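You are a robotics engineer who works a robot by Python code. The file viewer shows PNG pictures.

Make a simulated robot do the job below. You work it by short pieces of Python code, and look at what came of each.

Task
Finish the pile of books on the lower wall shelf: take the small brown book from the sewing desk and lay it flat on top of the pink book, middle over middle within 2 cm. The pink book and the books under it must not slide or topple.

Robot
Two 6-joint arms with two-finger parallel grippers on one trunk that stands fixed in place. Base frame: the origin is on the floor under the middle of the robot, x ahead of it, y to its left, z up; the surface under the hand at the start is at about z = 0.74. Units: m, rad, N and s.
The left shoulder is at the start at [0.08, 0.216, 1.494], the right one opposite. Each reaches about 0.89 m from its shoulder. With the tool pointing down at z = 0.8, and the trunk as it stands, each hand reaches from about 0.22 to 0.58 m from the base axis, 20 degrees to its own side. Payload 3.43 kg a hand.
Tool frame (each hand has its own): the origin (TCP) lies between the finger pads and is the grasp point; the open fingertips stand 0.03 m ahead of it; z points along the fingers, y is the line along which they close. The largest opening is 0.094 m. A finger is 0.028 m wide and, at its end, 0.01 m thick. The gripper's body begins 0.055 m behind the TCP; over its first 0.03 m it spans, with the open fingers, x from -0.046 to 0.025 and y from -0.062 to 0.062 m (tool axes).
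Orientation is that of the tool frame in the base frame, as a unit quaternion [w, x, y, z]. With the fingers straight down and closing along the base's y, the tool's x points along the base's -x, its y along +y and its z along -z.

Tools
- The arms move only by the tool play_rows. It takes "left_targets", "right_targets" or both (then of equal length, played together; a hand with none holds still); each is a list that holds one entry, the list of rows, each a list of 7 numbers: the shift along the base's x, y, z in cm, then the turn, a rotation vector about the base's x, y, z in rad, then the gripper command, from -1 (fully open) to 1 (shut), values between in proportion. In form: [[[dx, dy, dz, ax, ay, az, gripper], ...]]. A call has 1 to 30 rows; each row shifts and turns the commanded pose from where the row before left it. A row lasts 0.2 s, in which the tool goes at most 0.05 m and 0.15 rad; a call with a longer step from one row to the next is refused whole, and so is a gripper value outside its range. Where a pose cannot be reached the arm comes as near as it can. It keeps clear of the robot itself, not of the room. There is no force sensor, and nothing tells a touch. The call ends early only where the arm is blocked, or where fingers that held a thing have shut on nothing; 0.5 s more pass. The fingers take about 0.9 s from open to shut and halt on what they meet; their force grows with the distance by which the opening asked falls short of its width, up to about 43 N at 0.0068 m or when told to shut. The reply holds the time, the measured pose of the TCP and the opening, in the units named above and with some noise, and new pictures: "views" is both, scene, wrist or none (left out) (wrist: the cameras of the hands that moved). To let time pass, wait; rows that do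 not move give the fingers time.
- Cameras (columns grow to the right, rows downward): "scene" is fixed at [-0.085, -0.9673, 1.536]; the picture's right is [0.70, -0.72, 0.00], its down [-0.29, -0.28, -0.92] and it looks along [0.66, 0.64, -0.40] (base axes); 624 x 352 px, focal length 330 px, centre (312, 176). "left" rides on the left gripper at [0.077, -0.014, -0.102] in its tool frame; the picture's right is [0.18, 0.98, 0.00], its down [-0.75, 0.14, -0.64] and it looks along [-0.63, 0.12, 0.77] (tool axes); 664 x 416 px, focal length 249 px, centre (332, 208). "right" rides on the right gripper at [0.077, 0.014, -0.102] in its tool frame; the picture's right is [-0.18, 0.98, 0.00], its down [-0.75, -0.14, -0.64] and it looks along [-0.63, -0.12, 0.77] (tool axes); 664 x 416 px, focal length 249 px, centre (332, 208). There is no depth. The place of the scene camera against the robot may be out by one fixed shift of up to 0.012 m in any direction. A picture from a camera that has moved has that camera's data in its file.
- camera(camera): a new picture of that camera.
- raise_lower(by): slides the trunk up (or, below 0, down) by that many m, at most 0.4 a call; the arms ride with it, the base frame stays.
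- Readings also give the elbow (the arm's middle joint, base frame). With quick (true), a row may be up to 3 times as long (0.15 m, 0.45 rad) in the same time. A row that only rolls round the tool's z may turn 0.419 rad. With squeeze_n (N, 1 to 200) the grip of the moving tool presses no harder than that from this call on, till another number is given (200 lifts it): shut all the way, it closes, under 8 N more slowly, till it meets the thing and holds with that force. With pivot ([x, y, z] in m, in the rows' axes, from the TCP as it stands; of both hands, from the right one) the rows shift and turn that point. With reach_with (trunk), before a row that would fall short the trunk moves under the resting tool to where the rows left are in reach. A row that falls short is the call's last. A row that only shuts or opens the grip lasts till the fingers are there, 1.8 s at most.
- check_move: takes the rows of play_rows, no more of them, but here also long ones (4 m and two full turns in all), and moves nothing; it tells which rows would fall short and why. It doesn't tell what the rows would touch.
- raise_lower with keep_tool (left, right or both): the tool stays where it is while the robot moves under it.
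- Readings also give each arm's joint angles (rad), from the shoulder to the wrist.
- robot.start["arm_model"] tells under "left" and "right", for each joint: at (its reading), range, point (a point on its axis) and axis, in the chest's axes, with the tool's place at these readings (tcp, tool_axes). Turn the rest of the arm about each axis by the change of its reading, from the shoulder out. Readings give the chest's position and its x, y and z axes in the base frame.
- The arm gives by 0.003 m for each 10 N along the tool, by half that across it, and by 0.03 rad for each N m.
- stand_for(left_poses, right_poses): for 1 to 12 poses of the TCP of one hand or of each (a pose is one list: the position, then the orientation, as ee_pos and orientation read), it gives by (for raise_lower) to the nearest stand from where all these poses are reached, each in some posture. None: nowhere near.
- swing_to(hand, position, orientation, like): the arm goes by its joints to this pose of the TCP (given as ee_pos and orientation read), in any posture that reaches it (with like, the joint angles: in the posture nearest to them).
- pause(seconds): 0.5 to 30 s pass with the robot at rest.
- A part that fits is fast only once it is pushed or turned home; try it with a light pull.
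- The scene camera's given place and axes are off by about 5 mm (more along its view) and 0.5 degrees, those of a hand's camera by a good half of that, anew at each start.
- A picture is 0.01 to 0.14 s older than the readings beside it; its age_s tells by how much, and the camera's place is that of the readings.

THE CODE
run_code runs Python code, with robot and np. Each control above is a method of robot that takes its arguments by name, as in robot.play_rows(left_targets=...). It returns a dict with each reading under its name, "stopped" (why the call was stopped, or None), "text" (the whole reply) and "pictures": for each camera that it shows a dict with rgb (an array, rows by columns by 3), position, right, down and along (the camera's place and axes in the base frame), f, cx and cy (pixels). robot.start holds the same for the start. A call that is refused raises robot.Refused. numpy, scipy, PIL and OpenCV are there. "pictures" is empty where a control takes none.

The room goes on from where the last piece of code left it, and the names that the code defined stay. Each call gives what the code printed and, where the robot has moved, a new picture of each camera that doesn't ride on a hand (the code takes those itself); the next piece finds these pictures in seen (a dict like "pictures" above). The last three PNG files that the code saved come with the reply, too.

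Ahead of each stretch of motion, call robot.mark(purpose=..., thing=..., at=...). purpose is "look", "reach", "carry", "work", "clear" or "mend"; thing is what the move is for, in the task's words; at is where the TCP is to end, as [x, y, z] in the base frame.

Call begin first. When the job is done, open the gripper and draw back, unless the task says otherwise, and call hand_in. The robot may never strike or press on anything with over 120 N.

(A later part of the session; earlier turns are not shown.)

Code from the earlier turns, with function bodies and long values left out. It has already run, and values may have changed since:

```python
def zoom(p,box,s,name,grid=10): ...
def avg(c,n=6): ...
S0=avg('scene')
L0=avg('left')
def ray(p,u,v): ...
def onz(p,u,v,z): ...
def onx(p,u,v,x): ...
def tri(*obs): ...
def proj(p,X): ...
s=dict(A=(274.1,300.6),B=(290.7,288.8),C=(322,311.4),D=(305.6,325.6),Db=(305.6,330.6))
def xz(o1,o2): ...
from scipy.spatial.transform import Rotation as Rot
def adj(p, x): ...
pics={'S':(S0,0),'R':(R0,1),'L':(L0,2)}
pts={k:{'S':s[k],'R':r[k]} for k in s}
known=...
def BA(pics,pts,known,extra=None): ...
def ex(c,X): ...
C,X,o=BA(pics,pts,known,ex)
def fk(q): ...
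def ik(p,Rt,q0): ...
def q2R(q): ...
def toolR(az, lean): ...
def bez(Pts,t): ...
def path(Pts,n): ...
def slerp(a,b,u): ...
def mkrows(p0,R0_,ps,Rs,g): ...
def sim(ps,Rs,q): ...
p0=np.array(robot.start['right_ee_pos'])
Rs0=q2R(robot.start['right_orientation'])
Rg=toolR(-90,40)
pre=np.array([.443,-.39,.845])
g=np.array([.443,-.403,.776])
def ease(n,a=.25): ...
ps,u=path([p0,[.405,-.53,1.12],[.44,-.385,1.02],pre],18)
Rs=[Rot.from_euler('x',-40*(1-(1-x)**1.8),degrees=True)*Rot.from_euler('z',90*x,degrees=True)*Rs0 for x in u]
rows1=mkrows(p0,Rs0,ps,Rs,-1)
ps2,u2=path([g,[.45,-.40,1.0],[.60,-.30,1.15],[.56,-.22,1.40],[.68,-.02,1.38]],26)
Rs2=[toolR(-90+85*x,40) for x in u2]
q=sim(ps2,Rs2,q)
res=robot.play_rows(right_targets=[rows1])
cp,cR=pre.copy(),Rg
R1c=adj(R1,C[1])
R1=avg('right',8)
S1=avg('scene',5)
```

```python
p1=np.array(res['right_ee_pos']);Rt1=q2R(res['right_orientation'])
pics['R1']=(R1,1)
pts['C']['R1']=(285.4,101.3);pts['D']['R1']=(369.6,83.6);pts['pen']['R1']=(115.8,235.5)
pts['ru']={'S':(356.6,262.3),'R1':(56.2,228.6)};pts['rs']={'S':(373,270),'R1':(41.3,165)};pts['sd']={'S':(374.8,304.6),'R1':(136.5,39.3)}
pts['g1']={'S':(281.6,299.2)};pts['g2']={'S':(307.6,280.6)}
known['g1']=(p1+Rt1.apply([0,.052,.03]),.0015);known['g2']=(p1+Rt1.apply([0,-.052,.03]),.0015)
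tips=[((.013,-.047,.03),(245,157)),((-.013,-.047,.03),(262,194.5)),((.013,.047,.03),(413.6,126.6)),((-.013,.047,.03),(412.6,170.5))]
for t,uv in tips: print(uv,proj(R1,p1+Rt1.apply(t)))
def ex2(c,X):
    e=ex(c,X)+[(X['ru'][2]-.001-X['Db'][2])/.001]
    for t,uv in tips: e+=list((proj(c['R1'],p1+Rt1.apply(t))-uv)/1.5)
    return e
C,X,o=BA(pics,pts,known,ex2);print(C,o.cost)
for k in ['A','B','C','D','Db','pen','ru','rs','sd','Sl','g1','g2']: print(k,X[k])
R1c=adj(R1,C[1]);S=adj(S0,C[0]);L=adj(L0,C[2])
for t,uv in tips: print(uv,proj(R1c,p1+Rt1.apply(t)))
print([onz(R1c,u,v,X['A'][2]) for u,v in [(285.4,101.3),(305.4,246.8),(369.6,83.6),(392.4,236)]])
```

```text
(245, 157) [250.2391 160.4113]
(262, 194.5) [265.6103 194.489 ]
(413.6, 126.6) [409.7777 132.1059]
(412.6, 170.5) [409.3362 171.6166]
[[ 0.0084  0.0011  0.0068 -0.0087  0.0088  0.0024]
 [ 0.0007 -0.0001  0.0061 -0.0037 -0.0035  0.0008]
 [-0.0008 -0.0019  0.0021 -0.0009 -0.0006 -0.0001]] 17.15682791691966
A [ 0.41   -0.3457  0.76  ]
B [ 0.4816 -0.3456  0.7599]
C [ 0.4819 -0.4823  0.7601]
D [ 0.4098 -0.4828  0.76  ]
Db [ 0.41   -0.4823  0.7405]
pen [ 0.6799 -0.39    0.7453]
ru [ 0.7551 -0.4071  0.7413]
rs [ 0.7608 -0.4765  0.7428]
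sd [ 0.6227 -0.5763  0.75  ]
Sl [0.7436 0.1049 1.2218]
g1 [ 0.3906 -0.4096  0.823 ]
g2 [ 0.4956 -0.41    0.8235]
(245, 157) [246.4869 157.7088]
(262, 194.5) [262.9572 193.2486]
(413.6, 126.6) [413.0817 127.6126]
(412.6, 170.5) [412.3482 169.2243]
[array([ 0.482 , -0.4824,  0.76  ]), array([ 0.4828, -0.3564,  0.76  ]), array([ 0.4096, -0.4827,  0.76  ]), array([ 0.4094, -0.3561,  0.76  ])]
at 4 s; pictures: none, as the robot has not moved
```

```python
def go(Pts,Rt,n,grip,**kw):
    global cp,cR
    ps,u=path([cp]+Pts,n);Rs=[slerp(cR,Rt,x) for x in u]
    r_=robot.play_rows(right_targets=[mkrows(cp,cR,ps,Rs,grip)],**kw);cp,cR=ps[-1],Rt
    print(r_['stopped']);print(r_['text']);return r_
g=np.array([.4455,-.4035,.7755])
robot.mark(purpose='reach',thing='small brown book',at=g.tolist())
res=go([g],Rg,5,-1)
R2=avg('right',3);S2=avg('scene',4)
zoom(R2,(0,0,664,416),2,'a.png',50);zoom(S2,(245,245,345,345),9,'b.png')
```

```text
max step 1.86429306780329 0.0
None
clock: 5.4
left_ee_pos: [0.6825, 0.2146, 1.1696]
left_orientation: [0.0, -0.002, 1.0, 0.0]
left_gripper_width: 0.094
left_joint angles: [0.0, 0.85, 0.0, 1.133, 0.0, -1.983, 0.002]
left_elbow: [0.3784, 0.2167, 1.2831]
right_ee_pos: [0.4456, -0.4031, 0.7769]
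right_orientation: [0.241, 0.665, -0.664, 0.242]
right_gripper_width: 0.094
right_joint angles: [0.154, 0.297, 0.0, 0.62, -0.857, -0.995, -1.208]
right_elbow: [0.2215, -0.237, 1.1606]
right joints allow a turn about the tool's z of: [4.189, -1.745]
trunk travel left (down, up): [-0.825, 0.015]
chest position: [0.0014, -0.001, 1.4932]
chest axes: [[1.0, 0.0, -0.0004], [0.0, 1.0, 0.0001], [0.0004, -0.0001, 1.0]]
at 5 s; pictures: scene, a.png, b.png
```

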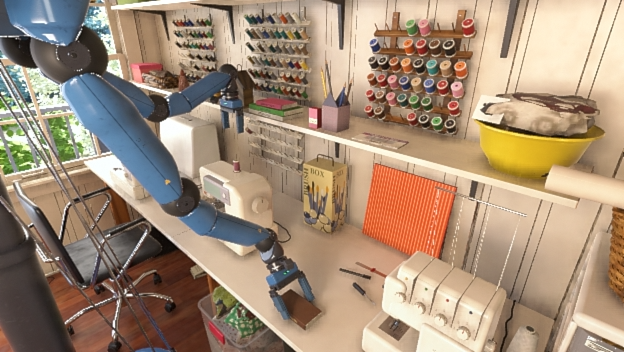

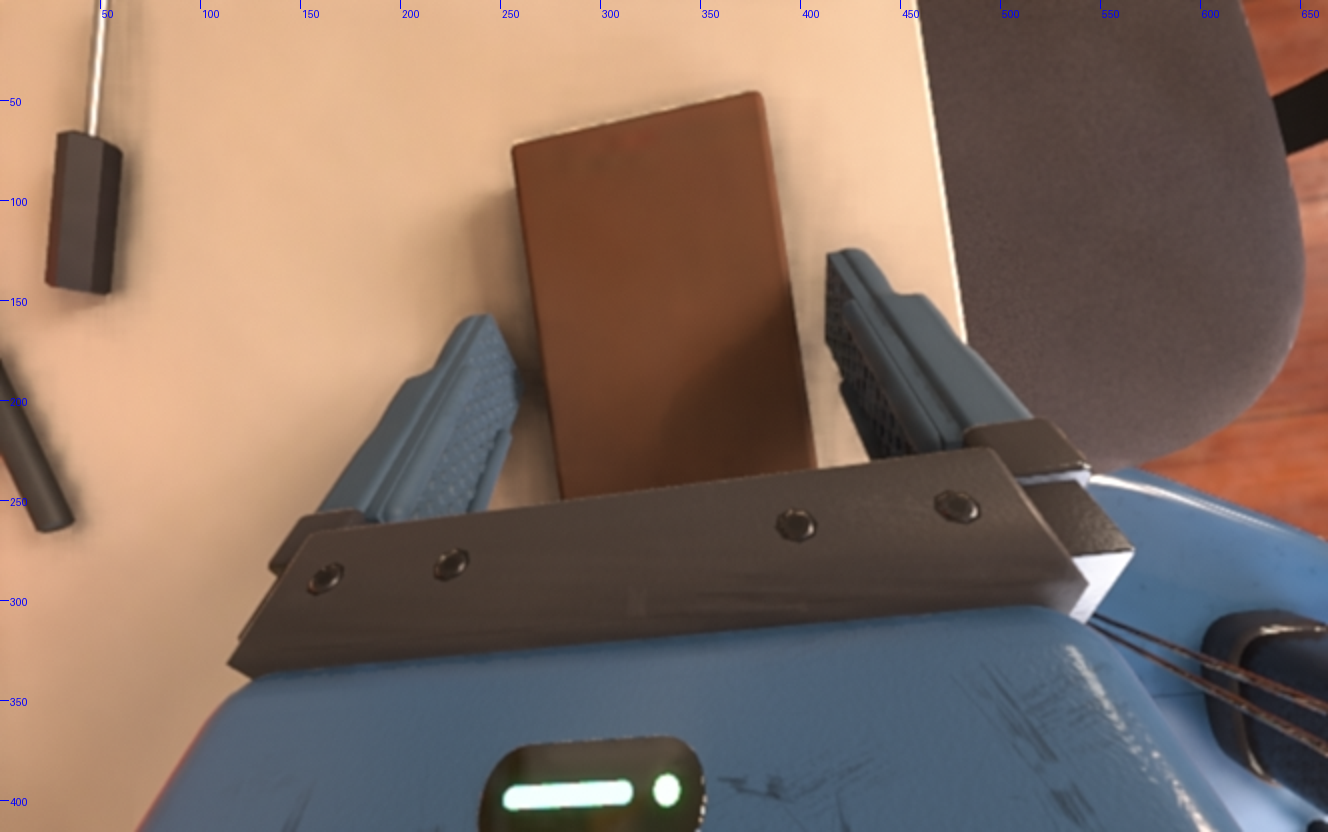

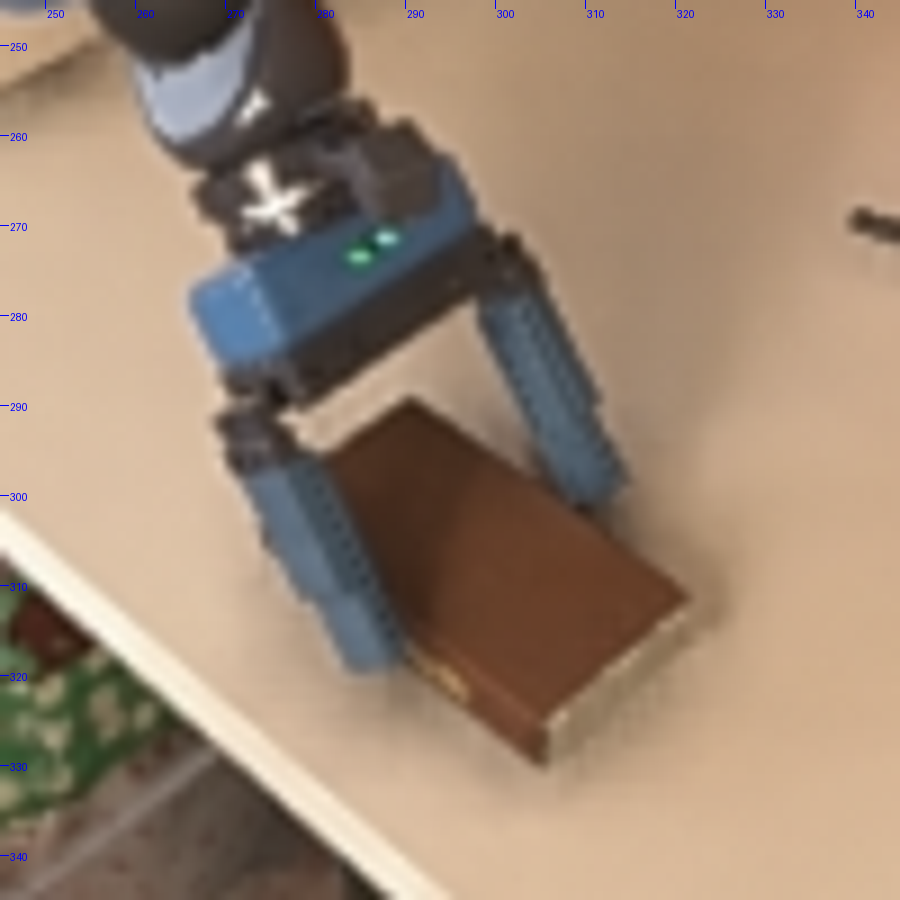

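```python
R2c=adj(R2,C[1]);print(tri((R2c,255.4,73),(R1c,285.4,101.3),(S,*s['C'])),tri((R2c,381.5,45),(R1c,369.6,83.6),(S,*s['D'])))
res=robot.play_rows(right_targets=[[[0,0,0,0,0,0,1]]],squeeze_n=35);print(res['text'])
pg=np.array(res['right_ee_pos']);Rtg=q2R(res['right_orientation'])
R3=avg('right',3);zoom(R3,(0,0,664,416),2,'a.png',50)
hov=np.array([.715,-.005,1.365])
ps2,u2=path([g,[.445,-.40,1.0],[.62,-.31,1.15],[.59,-.19,1.375],hov],25);Rs2=[toolR(-90+88*x,40) for x in u2]
q=sim(ps2,Rs2,res['right_joint angles'])
rows2=mkrows(cp,cR,ps2,Rs2,1)
print(robot.check_move(right_targets=[rows2])['text'])
print('pinkbox',onz(S,309,126.5,1.213),onz(S,317,128.8,1.213),'cup',onz(S,322.5,128.5,1.213),onz(S,337,132.3,1.213),onz(S,349,128.3,1.213))
print('tops',onx(S,309,107.5,.76),onx(S,321,66,.78),onx(S,326,60,.79),'sewing top',onx(S,236,160,.6),onx(S,246,190,.5))
```

```text
(array([ 0.4823, -0.4822,  0.7601]), [0.0013, 0.0004, 0.001]) (array([ 0.4104, -0.4829,  0.7597]), [0.0007, 0.0008, 0.0001])
clock: 6.5
left_ee_pos: [0.6824, 0.2148, 1.1697]
left_orientation: [0.0, -0.002, 1.0, 0.0]
left_gripper_width: 0.094
left_joint angles: [0.0, 0.85, 0.0, 1.133, 0.0, -1.983, 0.002]
left_elbow: [0.3784, 0.2167, 1.2831]
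right_ee_pos: [0.445, -0.4037, 0.7771]
right_orientation: [0.242, 0.665, -0.664, 0.241]
right_gripper_width: 0.0743
right_joint angles: [0.155, 0.297, 0.0, 0.618, -0.857, -0.995, -1.211]
right_elbow: [0.2197, -0.2392, 1.1594]
right joints allow a turn about the tool's z of: [4.189, -1.745]
trunk travel left (down, up): [-0.825, 0.015]
chest position: [0.0011, -0.0009, 1.4932]
chest axes: [[1.0, 0.0, -0.0002], [0.0, 1.0, 0.0], [0.0002, 0.0, 1.0]]
[ 0.446 -0.403  0.779] [ 0.15  0.28  0.65 -0.85 -1.   -1.22] 0.0 el [ 0.21 -0.24  1.16] wr [ 0.44 -0.27  0.94]
[ 0.446 -0.403  0.79 ] [ 0.15  0.23  0.77 -0.82 -1.04 -1.3 ] 0.0 el [ 0.2  -0.23  1.15] wr [ 0.44 -0.27  0.95]
[ 0.447 -0.402  0.807] [ 0.15  0.17  0.93 -0.79 -1.08 -1.4 ] 0.0 el [ 0.18 -0.23  1.14] wr [ 0.44 -0.27  0.96]
[ 0.449 -0.401  0.831] [ 0.15  0.11  1.1  -0.76 -1.13 -1.51] 0.0 el [ 0.16 -0.23  1.14] wr [ 0.44 -0.27  0.99]
[ 0.455 -0.397  0.862] [ 0.14  0.06  1.27 -0.72 -1.18 -1.64] 0.0 el [ 0.14 -0.22  1.13] wr [ 0.43 -0.27  1.02]
[ 0.463 -0.391  0.899] [ 0.13  0.02  1.43 -0.69 -1.24 -1.78] 0.0 el [ 0.12 -0.22  1.13] wr [ 0.43 -0.26  1.06]
[ 0.476 -0.382  0.941] [ 0.11  0.    1.58 -0.65 -1.31 -1.92] 0.0 el [ 0.12 -0.22  1.13] wr [ 0.43 -0.26  1.1 ]
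[ 0.49 -0.37  0.98] [ 0.09  0.01  1.7  -0.62 -1.37 -2.04] 0.0 el [ 0.12 -0.22  1.13] wr [ 0.44 -0.25  1.14]
[ 0.505 -0.357  1.019] [ 0.07  0.03  1.8  -0.59 -1.44 -2.16] 0.0 el [ 0.13 -0.22  1.13] wr [ 0.44 -0.24  1.18]
[ 0.521 -0.342  1.057] [ 0.04  0.07  1.87 -0.56 -1.51 -2.26] 0.0 el [ 0.14 -0.22  1.13] wr [ 0.45 -0.23  1.21]
[ 0.537 -0.325  1.095] [ 0.01  0.11  1.94 -0.54 -1.58 -2.36] 0.0 el [ 0.16 -0.22  1.14] wr [ 0.46 -0.22  1.25]
[ 0.552 -0.305  1.131] [-0.02  0.17  1.98 -0.51 -1.65 -2.45] 0.0 el [ 0.18 -0.21  1.14] wr [ 0.46 -0.21  1.29]
[ 0.567 -0.284  1.167] [-0.06  0.24  2.02 -0.5  -1.72 -2.53] 0.0 el [ 0.2  -0.21  1.15] wr [ 0.47 -0.19  1.32]
[ 0.581 -0.261  1.201] [-0.09  0.32  2.03 -0.48 -1.79 -2.61] 0.0 el [ 0.23 -0.2   1.16] wr [ 0.48 -0.18  1.36]
[ 0.595 -0.236  1.234] [-0.13  0.4   2.04 -0.46 -1.85 -2.67] 0.0 el [ 0.25 -0.19  1.17] wr [ 0.49 -0.16  1.39]
[ 0.609 -0.209  1.266] [-0.17  0.48  2.02 -0.45 -1.9  -2.73] 0.0 el [ 0.28 -0.18  1.19] wr [ 0.49 -0.14  1.42]
[ 0.623 -0.179  1.295] [-0.22  0.57  1.99 -0.43 -1.93 -2.77] 0.0 el [ 0.3  -0.17  1.21] wr [ 0.5  -0.12  1.45]
[ 0.638 -0.147  1.32 ] [-0.26  0.65  1.93 -0.41 -1.95 -2.81] 0.0 el [ 0.32 -0.15  1.23] wr [ 0.51 -0.1   1.48]
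[ 0.654 -0.112  1.341] [-0.3   0.73  1.86 -0.38 -1.95 -2.83] 0.0 el [ 0.34 -0.14  1.25] wr [ 0.53 -0.08  1.5 ]
[ 0.671 -0.08   1.355] [-0.34  0.79  1.77 -0.36 -1.92 -2.84] 0.0 el [ 0.35 -0.12  1.27] wr [ 0.54 -0.05  1.51]
[ 0.685 -0.053  1.362] [-0.37  0.84  1.69 -0.33 -1.88 -2.84] 0.0 el [ 0.36 -0.11  1.28] wr [ 0.55 -0.03  1.52]
[ 0.698 -0.032  1.365] [-0.39  0.88  1.61 -0.31 -1.84 -2.85] 0.0 el [ 0.36 -0.1   1.29] wr [ 0.57 -0.02  1.52]
[ 0.707 -0.017  1.365] [-0.4   0.91  1.55 -0.3  -1.81 -2.85] 0.0 el [ 0.36 -0.1   1.3 ] wr [ 0.58 -0.01  1.52]
[ 0.713 -0.008  1.365] [-0.4   0.92  1.52 -0.29 -1.78 -2.85] 0.0 el [ 0.37 -0.09  1.3 ] wr [ 0.58 -0.    1.52]
[ 0.715 -0.005  1.365] [-0.41  0.93  1.51 -0.28 -1.77 -2.85] 0.0 el [ 0.37 -0.09  1.31] wr [ 0.58 -0.    1.52]
max step 4.389132889488509 0.08187045531743156
every row is in reach
pinkbox [ 0.7539 -0.1653  1.213 ] [ 0.7519 -0.2063  1.213 ] cup [ 0.7681 -0.2176  1.213 ] [ 0.7673 -0.2844  1.213 ] [ 0.8348 -0.2833  1.213 ]
tops [ 0.76   -0.1596  1.2795] [ 0.78   -0.1963  1.4202] [ 0.79   -0.2091  1.4393] sewing top [0.6    0.0877 1.0593] [ 0.5    -0.1121  1.0316]
at 7 s; pictures: scene, a.png
```

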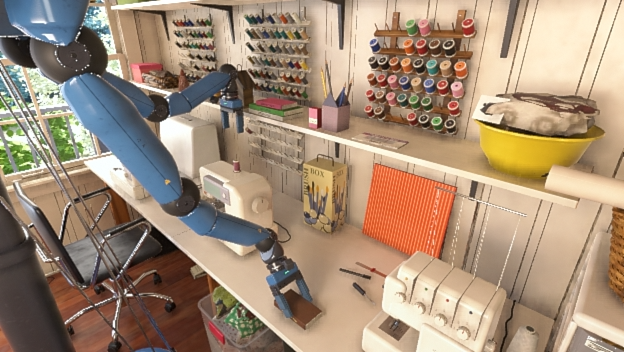

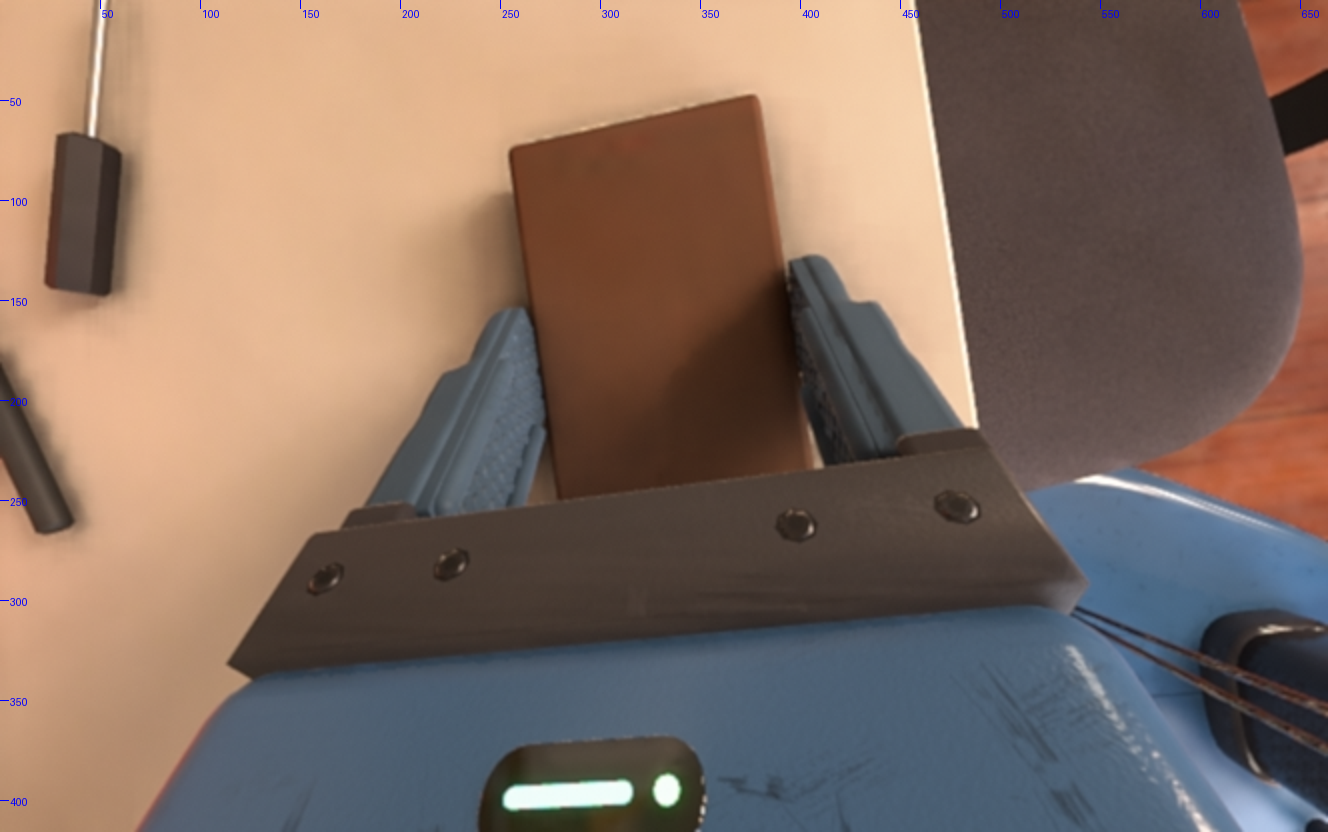

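```python
robot.mark(purpose='carry',thing='small brown book',at=[.794,.068,1.303])
res=robot.play_rows(right_targets=[rows2]);print(res['stopped'],res['text'])
cp,cR=ps2[-1],Rs2[-1]
p4=np.array(res['right_ee_pos']);Rt4=q2R(res['right_orientation'])
R4=avg('right',4);S4=avg('scene',5)
zoom(R4,(0,0,664,416),2,'a.png',50);zoom(S4,(215,25,345,135),9,'b.png')
```

```text
None clock: 12.6
left_ee_pos: [0.6833, 0.216, 1.1701]
left_orientation: [0.0, -0.002, 1.0, 0.0]
left_gripper_width: 0.094
left_joint angles: [0.0, 0.85, 0.0, 1.133, 0.0, -1.983, 0.002]
left_elbow: [0.3784, 0.2167, 1.2831]
right_ee_pos: [0.7155, -0.005, 1.3665]
right_orientation: [0.006, 0.94, -0.019, 0.34]
right_gripper_width: 0.0743
right_joint angles: [-0.403, 0.932, 0.0, 1.499, -0.283, -1.777, -2.85]
right_elbow: [0.3703, -0.0929, 1.3059]
right joints allow a turn about the tool's z of: [5.76, 0.0]
trunk travel left (down, up): [-0.825, 0.015]
chest position: [0.0016, -0.0008, 1.4932]
chest axes: [[1.0, 0.0, -0.0006], [0.0, 1.0, -0.0001], [0.0006, 0.0001, 1.0]]
at 13 s; pictures: scene, a.png, b.png
```

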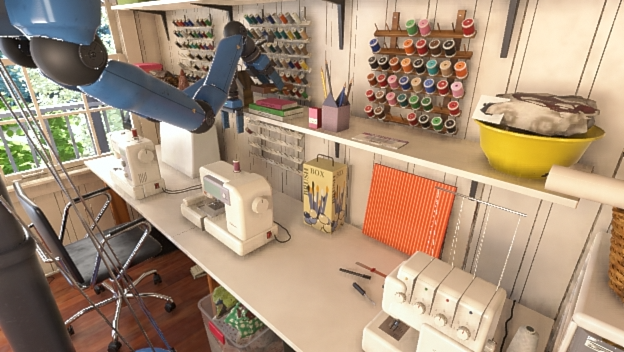

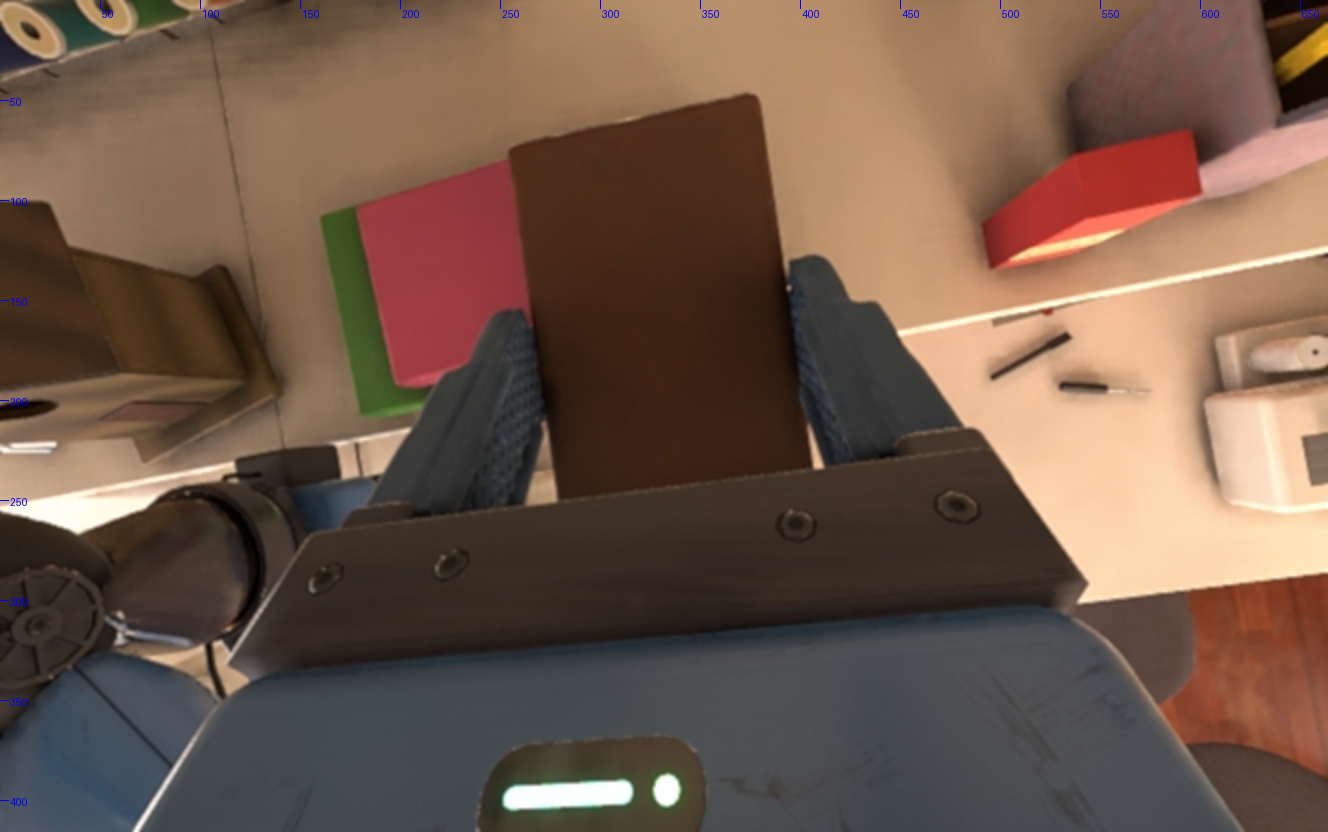

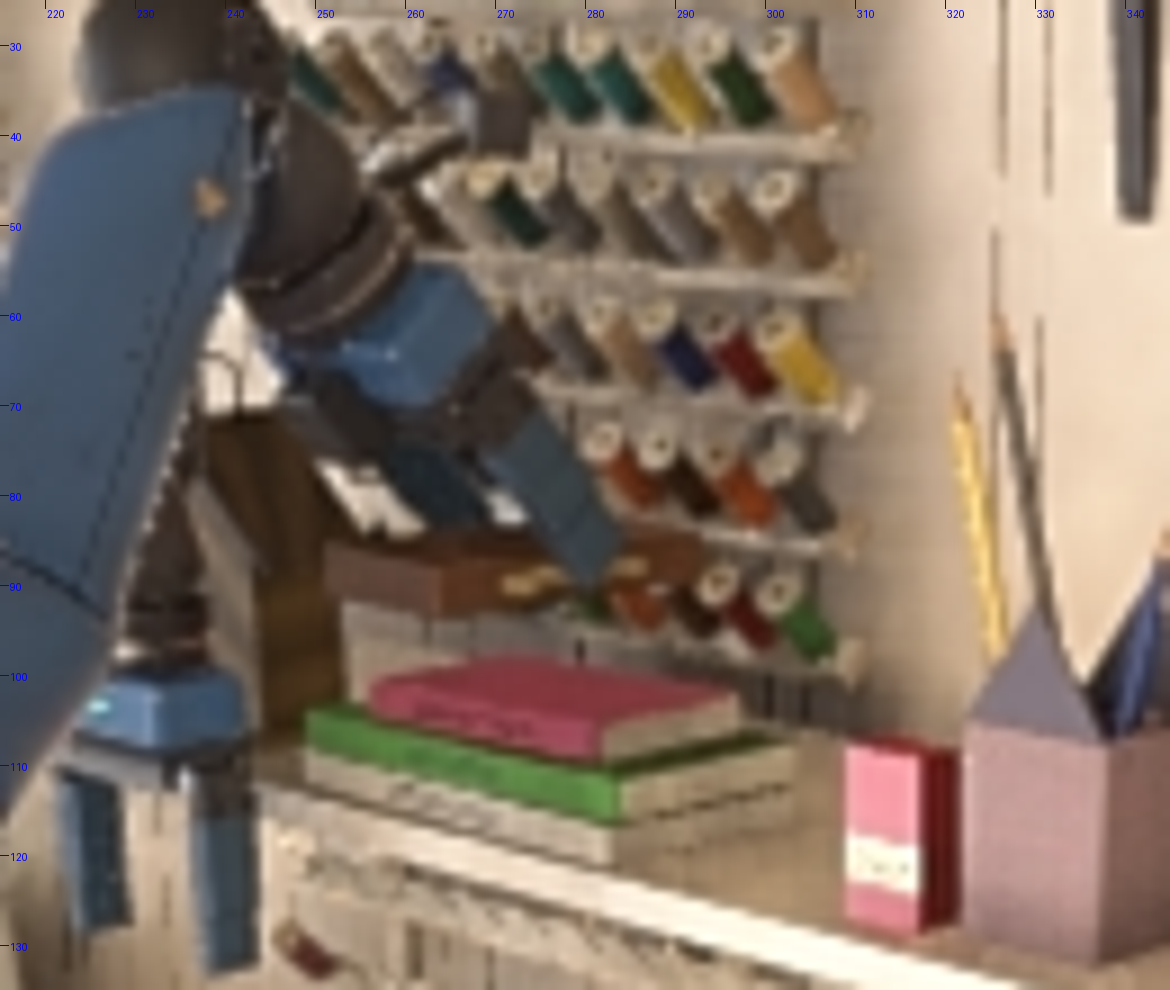

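```python
zoom(R4,(145,65,285,225),7,'a.png');zoom(R4,(470,30,640,210),6,'b.png')
Sm=dict(S0);Sm['rgb']=np.mean([S0['rgb'],S1['rgb'],S2['rgb']],0).round().astype(np.uint8)
zoom(Sm,(243,90,328,133),15,'c.png',5)
```

```text
at 13 s; pictures: a.png, b.png, c.png
```

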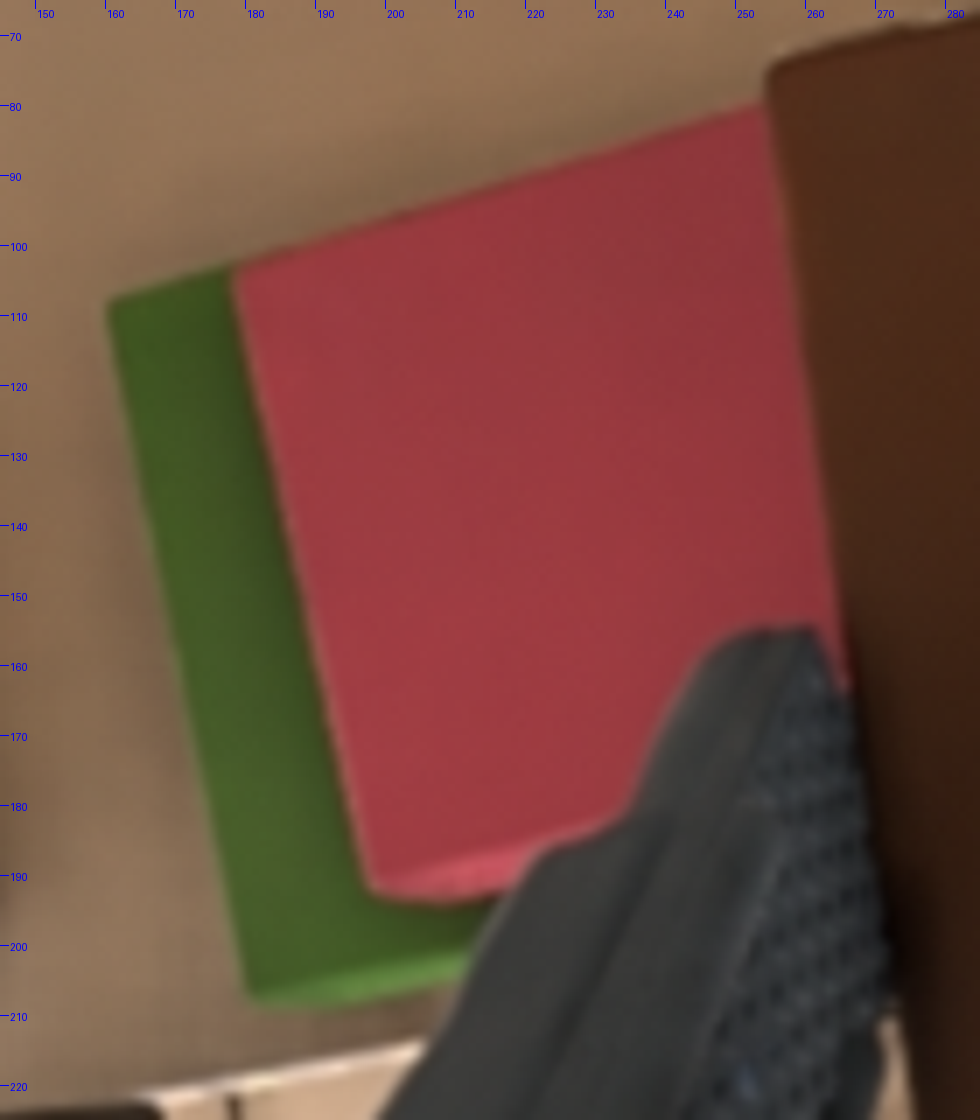

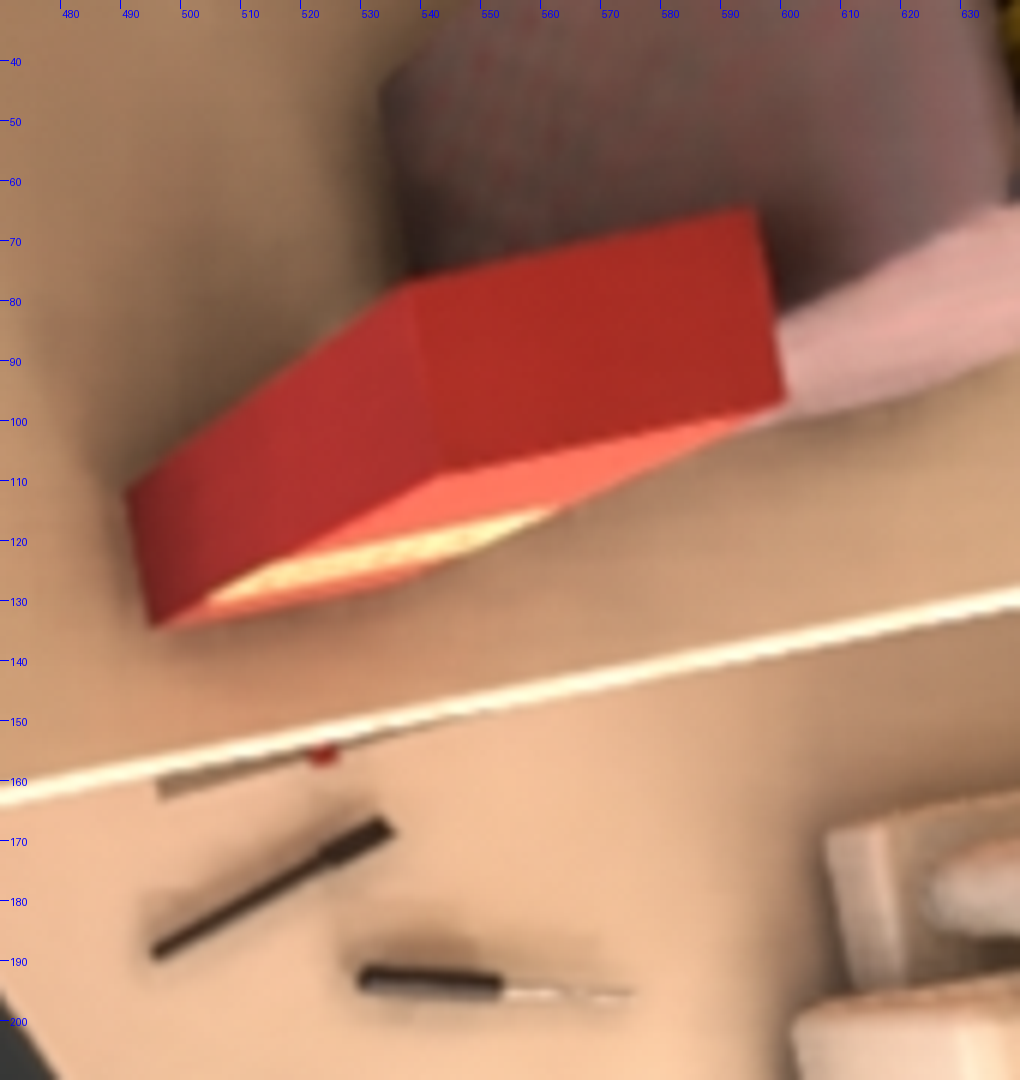

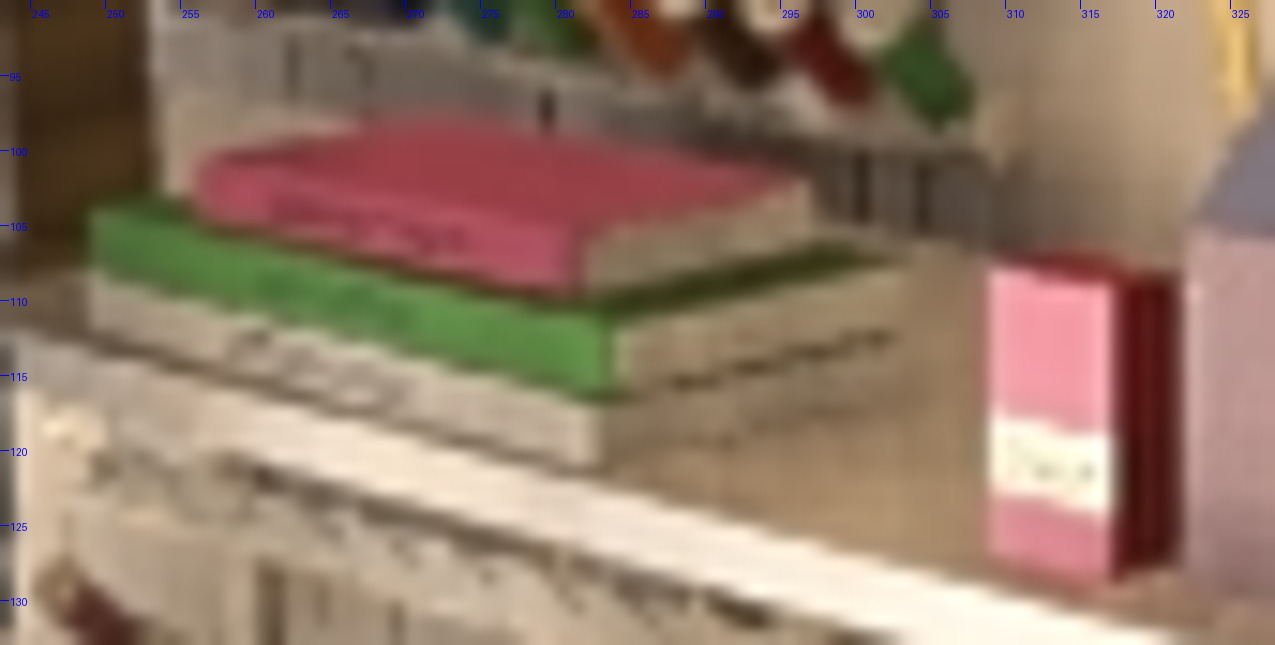

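```python
pics['R4']=(R4,1);pics['R2']=(R2,1)
pts['C']['R2']=(255.4,73);pts['D']['R2']=(381.5,45)
pts['pen']['R4']=(495.5,189.2);pts['sd']['R4']=(575.5,195.3);pts['ru']['R4']=(496.3,161.6)
pts.update(pFL={'S':(255.9,100.8),'R4':(197.8,192.3)},pBL={'S':(272,97.6),'R4':(178,102.7)},pFR={'S':(281.8,105.3)},pBR={'S':(297,101.7)},
 gFL={'S':(249,103.8),'R4':(180,207.8)},
 x1={'S':(309,107.6),'R4':(542.3,109.3)},x2={'S':(317.2,108.7),'R4':(601.2,96.6)},x3={'S':(321.5,108),'R4':(595.6,63.8)},x4={'S':(308.9,126.8),'R4':(495,134.7)})
known['pFR']=([.76,0,1.267],1);known['pBR']=([.85,0,1.267],1)
# held book in tool frame
bk={k:Rtg.inv().apply(np.array(v)-pg) for k,v in dict(A=[.409,-.3456,.76],B=[.4822,-.3456,.76],C=[.4822,-.4826,.76],D=[.409,-.4826,.76],Ab=[.409,-.3456,.7405],Bb=[.4822,-.3456,.7405],Db=[.409,-.4826,.7405],M=[.4455,-.4141,.7405]).items()}
def ex3(c,X):
    e=ex2(c,X)+[(X[k][2]-X['pFL'][2])/.0005 for k in ['pBL','pFR','pBR']]+list((X['pFL']-X['pBL']-X['pFR']+X['pBR'])[:2]/.0005)
    e+=[((X['pFL']-X['pBL'])@(X['pFL']-X['pFR']))/.0001]
    return e
C,X,o=BA(pics,pts,known,ex3);print(C,o.cost)
for k in ['A','C','Db','pFL','pBL','pFR','pBR','gFL','x1','x2','x3','x4','Sl']: print(k,X[k],{c:(proj(adj(pics[c][0],C[pics[c][1]]),X[k])-uv).round(1).tolist() for c,uv in pts[k].items()})
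S=adj(S0,C[0]);R4c=adj(R4,C[1])
pm=np.mean([X[k] for k in ['pFL','pBL','pFR','pBR']],0);print('middle',pm, np.degrees(np.arctan2(*(X['pBL']-X['pFL'])[[1,0]])))
print(onz(R4c,254,79.5,pm[2]))
for k in bk: print(k,p4+Rt4.apply(bk[k]),proj(S,p4+Rt4.apply(bk[k])))
```

```text
[[ 0.0092  0.0016  0.0059 -0.0078  0.0081  0.0013]
 [ 0.0007 -0.0003  0.0055 -0.0079 -0.003  -0.0016]
 [-0.0001 -0.0012  0.0025 -0.0017  0.001  -0.0002]] 26.369479236099934
A [ 0.4107 -0.3459  0.7595] {'S': [0.0, 0.1], 'R': [0.1, 0.1]}
C [ 0.4834 -0.4822  0.7597] {'S': [0.3, -0.3], 'R': [-0.1, -0.1], 'R1': [-1.3, -0.1], 'R2': [1.0, 0.1]}
Db [ 0.4112 -0.4821  0.7393] {'S': [-0.2, -0.1], 'R': [-0.3, 0.1]}
pFL [0.7488 0.1317 1.267 ] {'S': [0.0, -0.4], 'R4': [0.3, -0.2]}
pBL [0.8366 0.136  1.2669] {'S': [-0.2, -0.2], 'R4': [-0.2, 0.1]}
pFR [ 0.7562 -0.0166  1.2671] {'S': [-0.3, 0.2]}
pBR [ 0.844  -0.0122  1.2671] {'S': [0.2, 0.3]}
gFL [0.7396 0.1672 1.2493] {'S': [0.2, 0.1], 'R4': [-0.1, 0.1]}
x1 [ 0.7553 -0.1637  1.2813] {'S': [-0.0, 0.0], 'R4': [0.0, -0.0]}
x2 [ 0.7552 -0.2022  1.2828] {'S': [-0.2, 0.2], 'R4': [0.0, -0.1]}
x3 [ 0.7792 -0.2025  1.2827] {'S': [0.2, -0.2], 'R4': [-0.0, 0.1]}
x4 [ 0.7548 -0.1643  1.2125] {'S': [0.1, -0.1], 'R4': [-0.0, 0.1]}
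Sl [0.744  0.1062 1.222 ] {'S': [0.1, -0.3], 'L': [0.0, -0.1]}
middle [0.7964 0.0597 1.2671] 2.7875543620957854
[0.8399 0.0574 1.2671]
A [ 0.6559 -0.0385  1.3495] [263.1014  86.9961]
B [0.6589 0.0346 1.3497] [251.0011  84.5758]
C [0.7958 0.029  1.3493] [280.5629  81.002 ]
D [ 0.7928 -0.0441  1.349 ] [292.9576  83.112 ]
Ab [ 0.6559 -0.0385  1.33  ] [263.3993  92.7082]
Bb [0.6589 0.0347 1.3302] [251.3668  90.0757]
Db [ 0.7928 -0.044   1.3295] [293.0441  88.4472]
M [ 0.7258 -0.0048  1.3299] [272.557   89.2517]
at 13 s; pictures: none, as the robot has not moved
```

```python
Rp=toolR(2.8,40)
robot.mark(purpose='carry',thing='small brown book',at=[.786,.0595,1.304])
res=go([np.array([.783,.057,1.365]),np.array([.786,.0595,1.320])],Rp,8,1)
p5=np.array(res['right_ee_pos']);Rt5=q2R(res['right_orientation'])
R5=avg('right',4);S5=avg('scene',6)
zoom(R5,(0,0,664,416),2,'a.png',50);zoom(S5,(240,75,320,128),15,'b.png',5);zoom(R5,(200,30,480,260),5,'c.png')
for k in bk: print(k,p5+Rt5.apply(bk[k]),proj(S,p5+Rt5.apply(bk[k])))
for k in ['pFL','pBL','pFR','pBR','gFL']: print(k,proj(adj(R5,C[1]),X[k]))
```

```text
max step 1.9360549234440225 0.013962634015954729
None
clock: 14.4
left_ee_pos: [0.6833, 0.2158, 1.17]
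left_orientation: [0.0, -0.002, 1.0, 0.0]
left_gripper_width: 0.094
left_joint angles: [0.0, 0.85, 0.0, 1.133, 0.0, -1.983, 0.002]
left_elbow: [0.3784, 0.2167, 1.2831]
right_ee_pos: [0.7845, 0.0598, 1.3207]
right_orientation: [-0.008, 0.94, 0.021, 0.341]
right_gripper_width: 0.0743
right_joint angles: [-0.438, 1.082, 0.0, 1.0, -0.25, -1.429, -2.796]
right_elbow: [0.3851, -0.0723, 1.3541]
right joints allow a turn about the tool's z of: [5.76, -0.175]
trunk travel left (down, up): [-0.825, 0.015]
chest position: [0.0017, -0.001, 1.4932]
chest axes: [[1.0, 0.0, -0.0006], [0.0, 1.0, 0.0], [0.0006, 0.0, 1.0]]
A [0.728  0.0213 1.3036] [268.8594  95.4746]
B [0.7248 0.0944 1.3038] [256.2529  93.1514]
C [0.8617 0.1005 1.3036] [281.4908  88.911 ]
D [0.8649 0.0274 1.3034] [294.0359  90.9324]
Ab [0.728  0.0214 1.2841] [269.1067 100.6602]
Bb [0.7248 0.0945 1.2843] [256.5686  98.1763]
Db [0.8649 0.0274 1.2839] [294.1184  95.7825]
M [0.7948 0.0608 1.2841] [275.7181  96.9597]
pFL [247.8707 258.8809]
pBL [231.1705 142.9525]
pFR [454.2254 232.9242]
pBR [435.5128 104.3375]
gFL [218.6463 268.061 ]
at 14 s; pictures: scene, a.png, b.png, c.png
```

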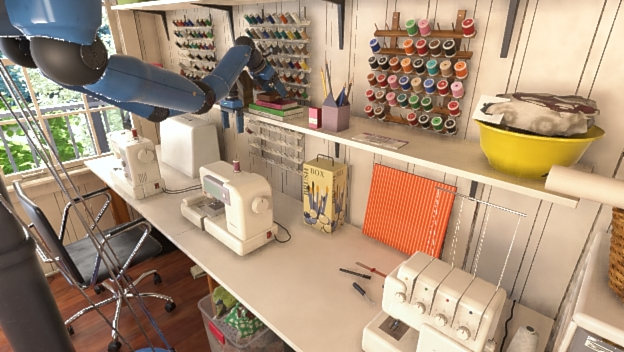

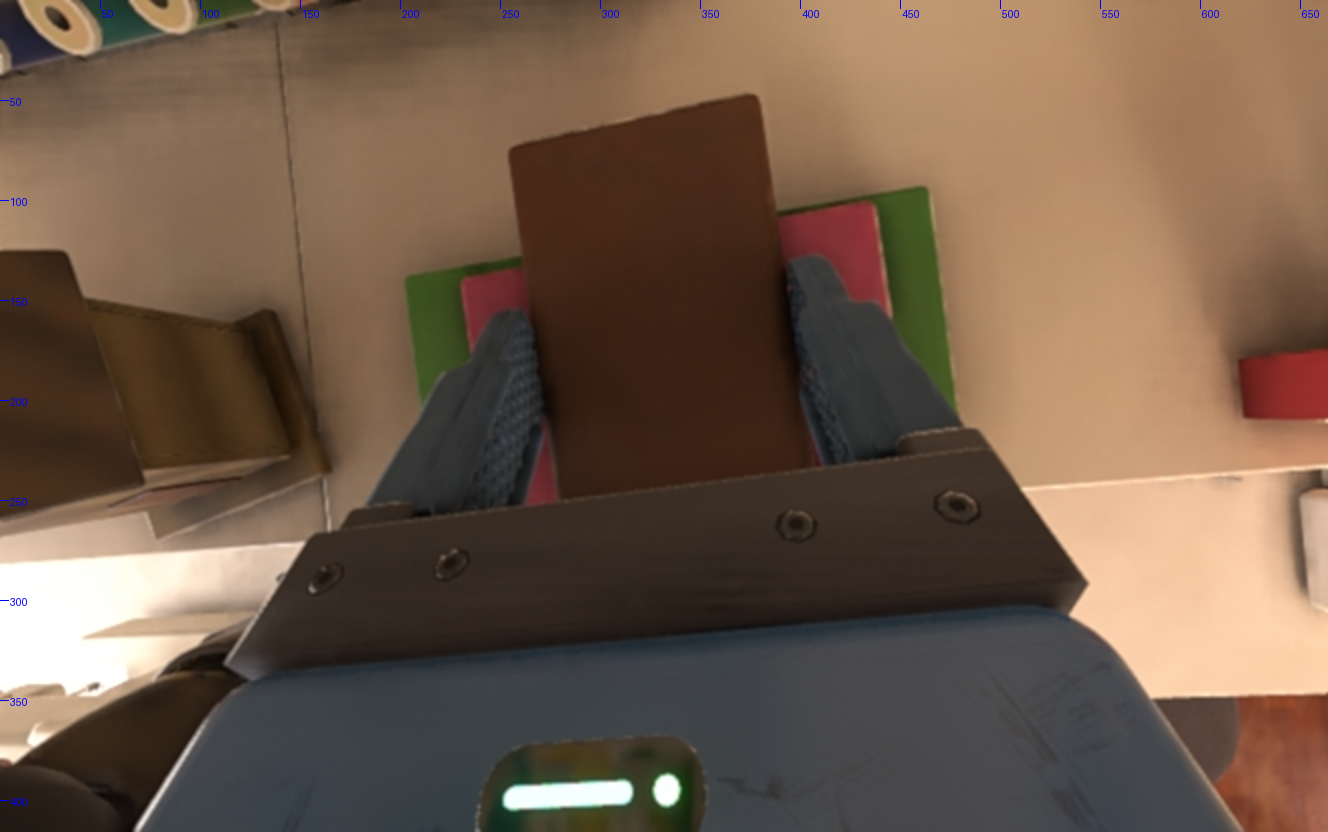

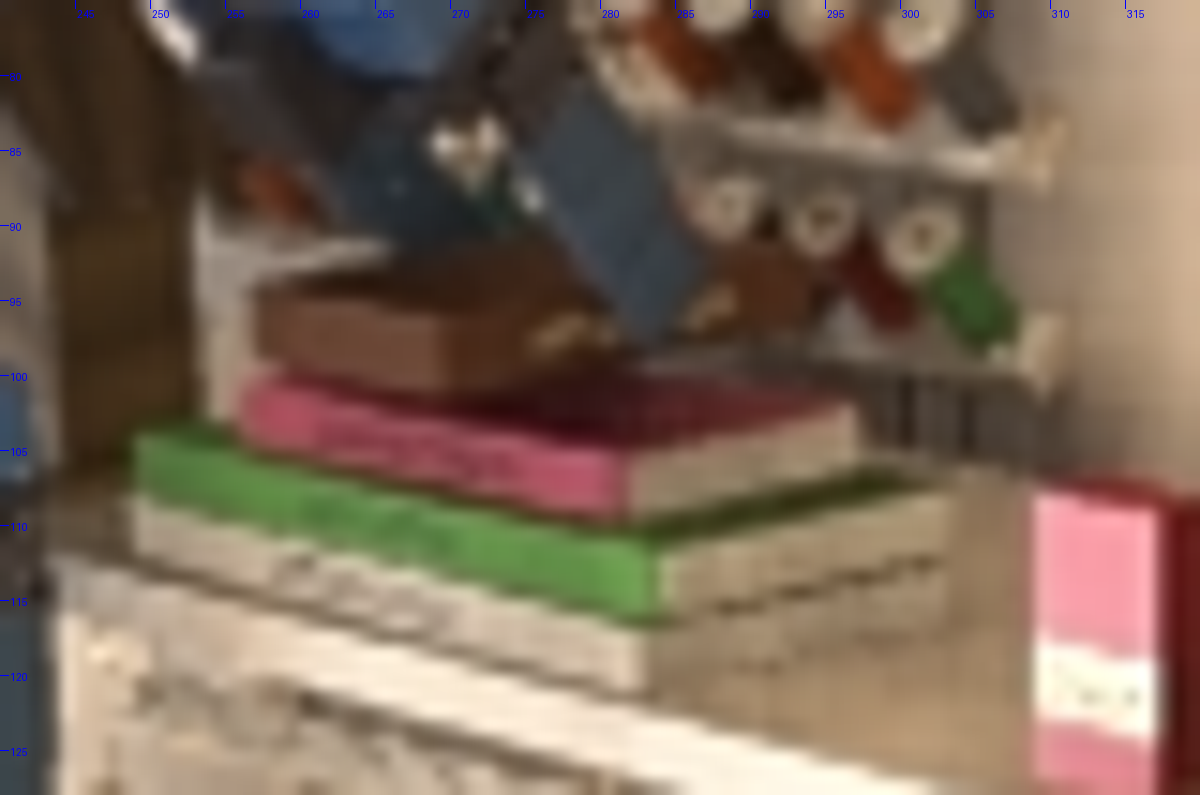

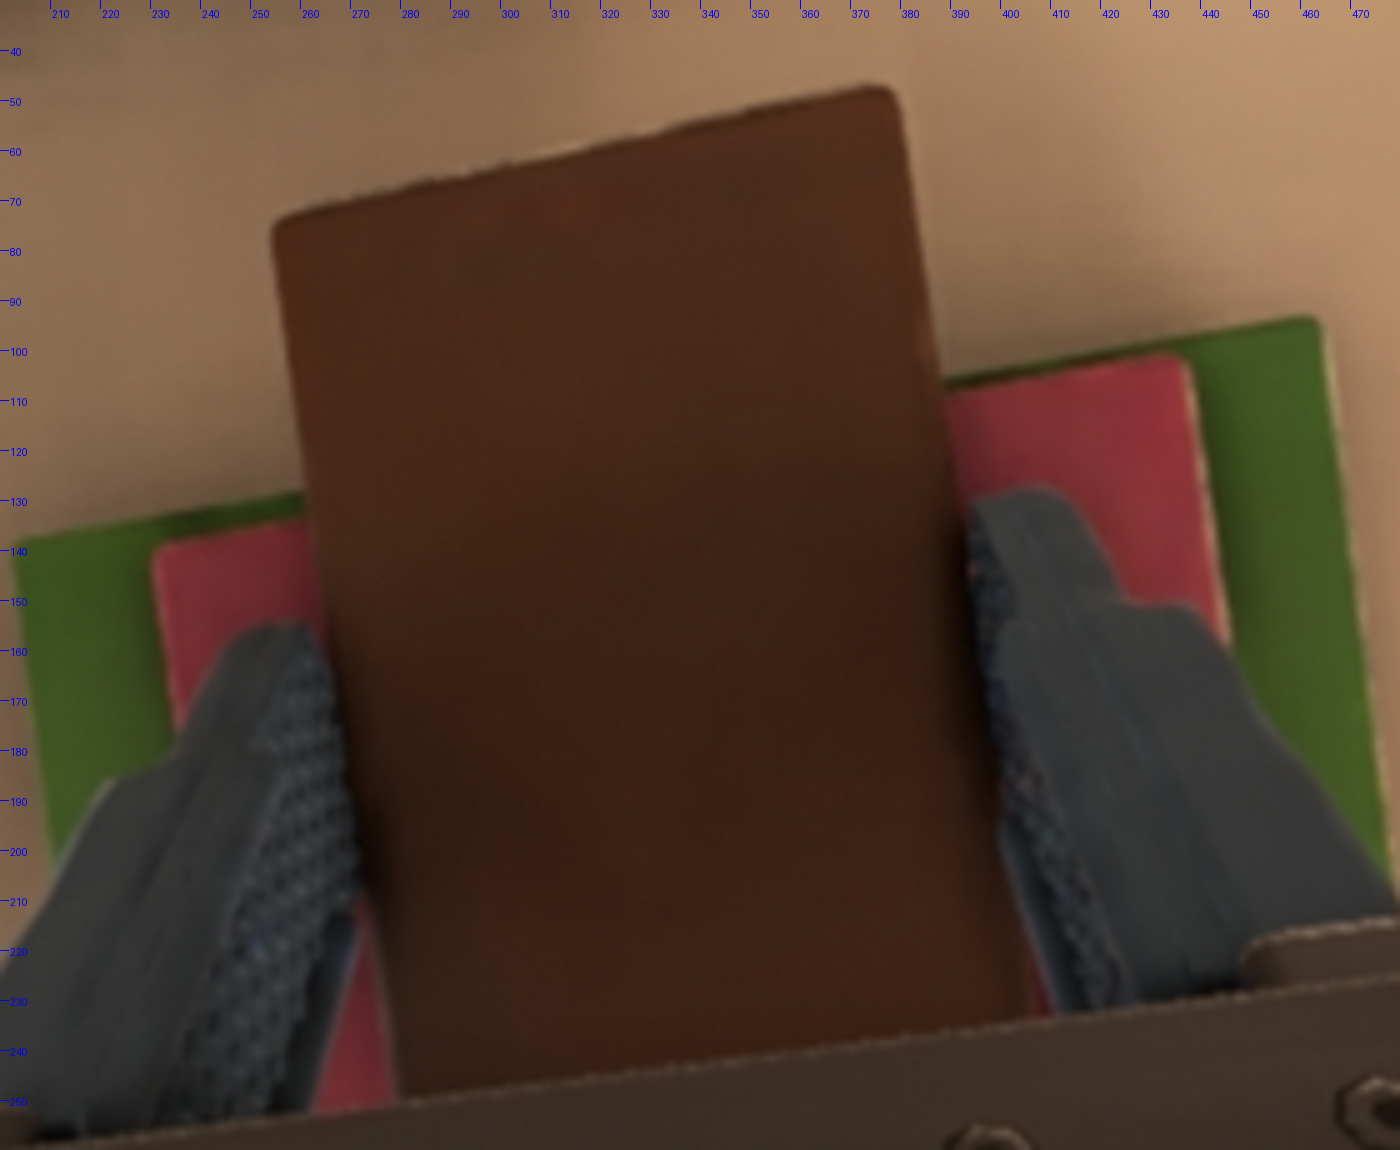

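```python
pics['R5']=(R5,1)
pts['pBL']['R5']=(230,138.6);pts['pBR']['R5']=(437.8,100)
pts['gBL']={'R4':(160,107.8),'R5':(202.6,137.8)};pts['gBR']={'R5':(464.3,92.5),'S':(303,107)}
for k,uv in dict(A=(269.3,96.2),Ab=(269.5,101.4),B=(256.6,94)).items():
    pts['h5'+k]={'S':uv};known['h5'+k]=(p5+Rt5.apply(bk[k]),.0015)
for k,uv in dict(A=(263.6,87.8),Ab=(263.6,93.4),B=(251.2,85.4),D=(293,84)).items():
    pts['h4'+k]={'S':uv};known['h4'+k]=(p4+Rt4.apply(bk[k]),.0015)
C,X,o=BA(pics,pts,known,ex3);print(C,o.cost)
for k in ['A','C','Db','pFL','pBL','pFR','pBR','gFL','gBL','gBR','x4','h5Ab']: print(k,X[k],{c:(proj(adj(pics[c][0],C[pics[c][1]]),X[k])-uv).round(1).tolist() for c,uv in pts[k].items()})
pm=np.mean([X[k] for k in ['pFL','pBL','pFR','pBR']],0);print('middle',pm,'book',p5+Rt5.apply(bk['M']))
S=adj(S0,C[0]);R4c=adj(R4,C[1]);R5c=adj(R5,C[1])
print(tri((R4c,178,102.7),(R5c,230,138.6)),tri((R4c,160,107.8),(R5c,202.6,137.8)))
print(onz(R5c,254,73.6,1.3035),onz(R5c,379.4,46,1.3035))
```

```text
[[ 0.0069  0.0009  0.0035 -0.0072  0.01    0.001 ]
 [ 0.0007  0.0003  0.0047 -0.0066 -0.0034 -0.0002]
 [-0.     -0.0004  0.0019 -0.002   0.0009 -0.0002]] 36.19802264372189
A [ 0.4106 -0.3453  0.7601] {'S': [0.0, 0.0], 'R': [0.0, 0.0]}
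C [ 0.4833 -0.482   0.7604] {'S': [0.3, -0.4], 'R': [-0.2, 0.0], 'R1': [-1.3, -0.1], 'R2': [1.1, 0.1]}
Db [ 0.4108 -0.4819  0.7402] {'S': [-0.2, -0.2], 'R': [-0.4, -0.0]}
pFL [0.7486 0.1317 1.2684] {'S': [0.0, -0.3], 'R4': [0.1, -0.1]}
pBL [0.8385 0.1362 1.2682] {'S': [0.1, -0.1], 'R4': [-1.0, -1.9], 'R5': [0.5, 1.5]}
pFR [ 0.756  -0.0181  1.2685] {'S': [-0.1, 0.3]}
pBR [ 0.8459 -0.0137  1.2686] {'S': [0.8, 0.4], 'R5': [-0.2, 0.2]}
gFL [0.7394 0.1666 1.2512] {'S': [0.2, 0.1], 'R4': [-0.1, 0.1]}
gBL [0.8534 0.1781 1.2384] {'R4': [0.4, -0.3], 'R5': [-0.3, 0.2]}
gBR [ 0.8545 -0.0376  1.2524] {'R5': [-0.1, 0.2], 'S': [0.6, -0.3]}
x4 [ 0.7543 -0.1639  1.2141] {'S': [-0.0, 0.0], 'R4': [0.0, -0.0]}
h5Ab [0.7283 0.021  1.2837] {'S': [-0.2, -0.2]}
middle [0.7973 0.059  1.2684] book [0.7948 0.0608 1.2841]
(array([0.843 , 0.1427, 1.2572]), [0.0006, 0.0006]) (array([0.8535, 0.1785, 1.238 ]), [0.0004, 0.0004])
[0.864  0.0988 1.3035] [0.8673 0.0253 1.3035]
at 14 s; pictures: none, as the robot has not moved
```

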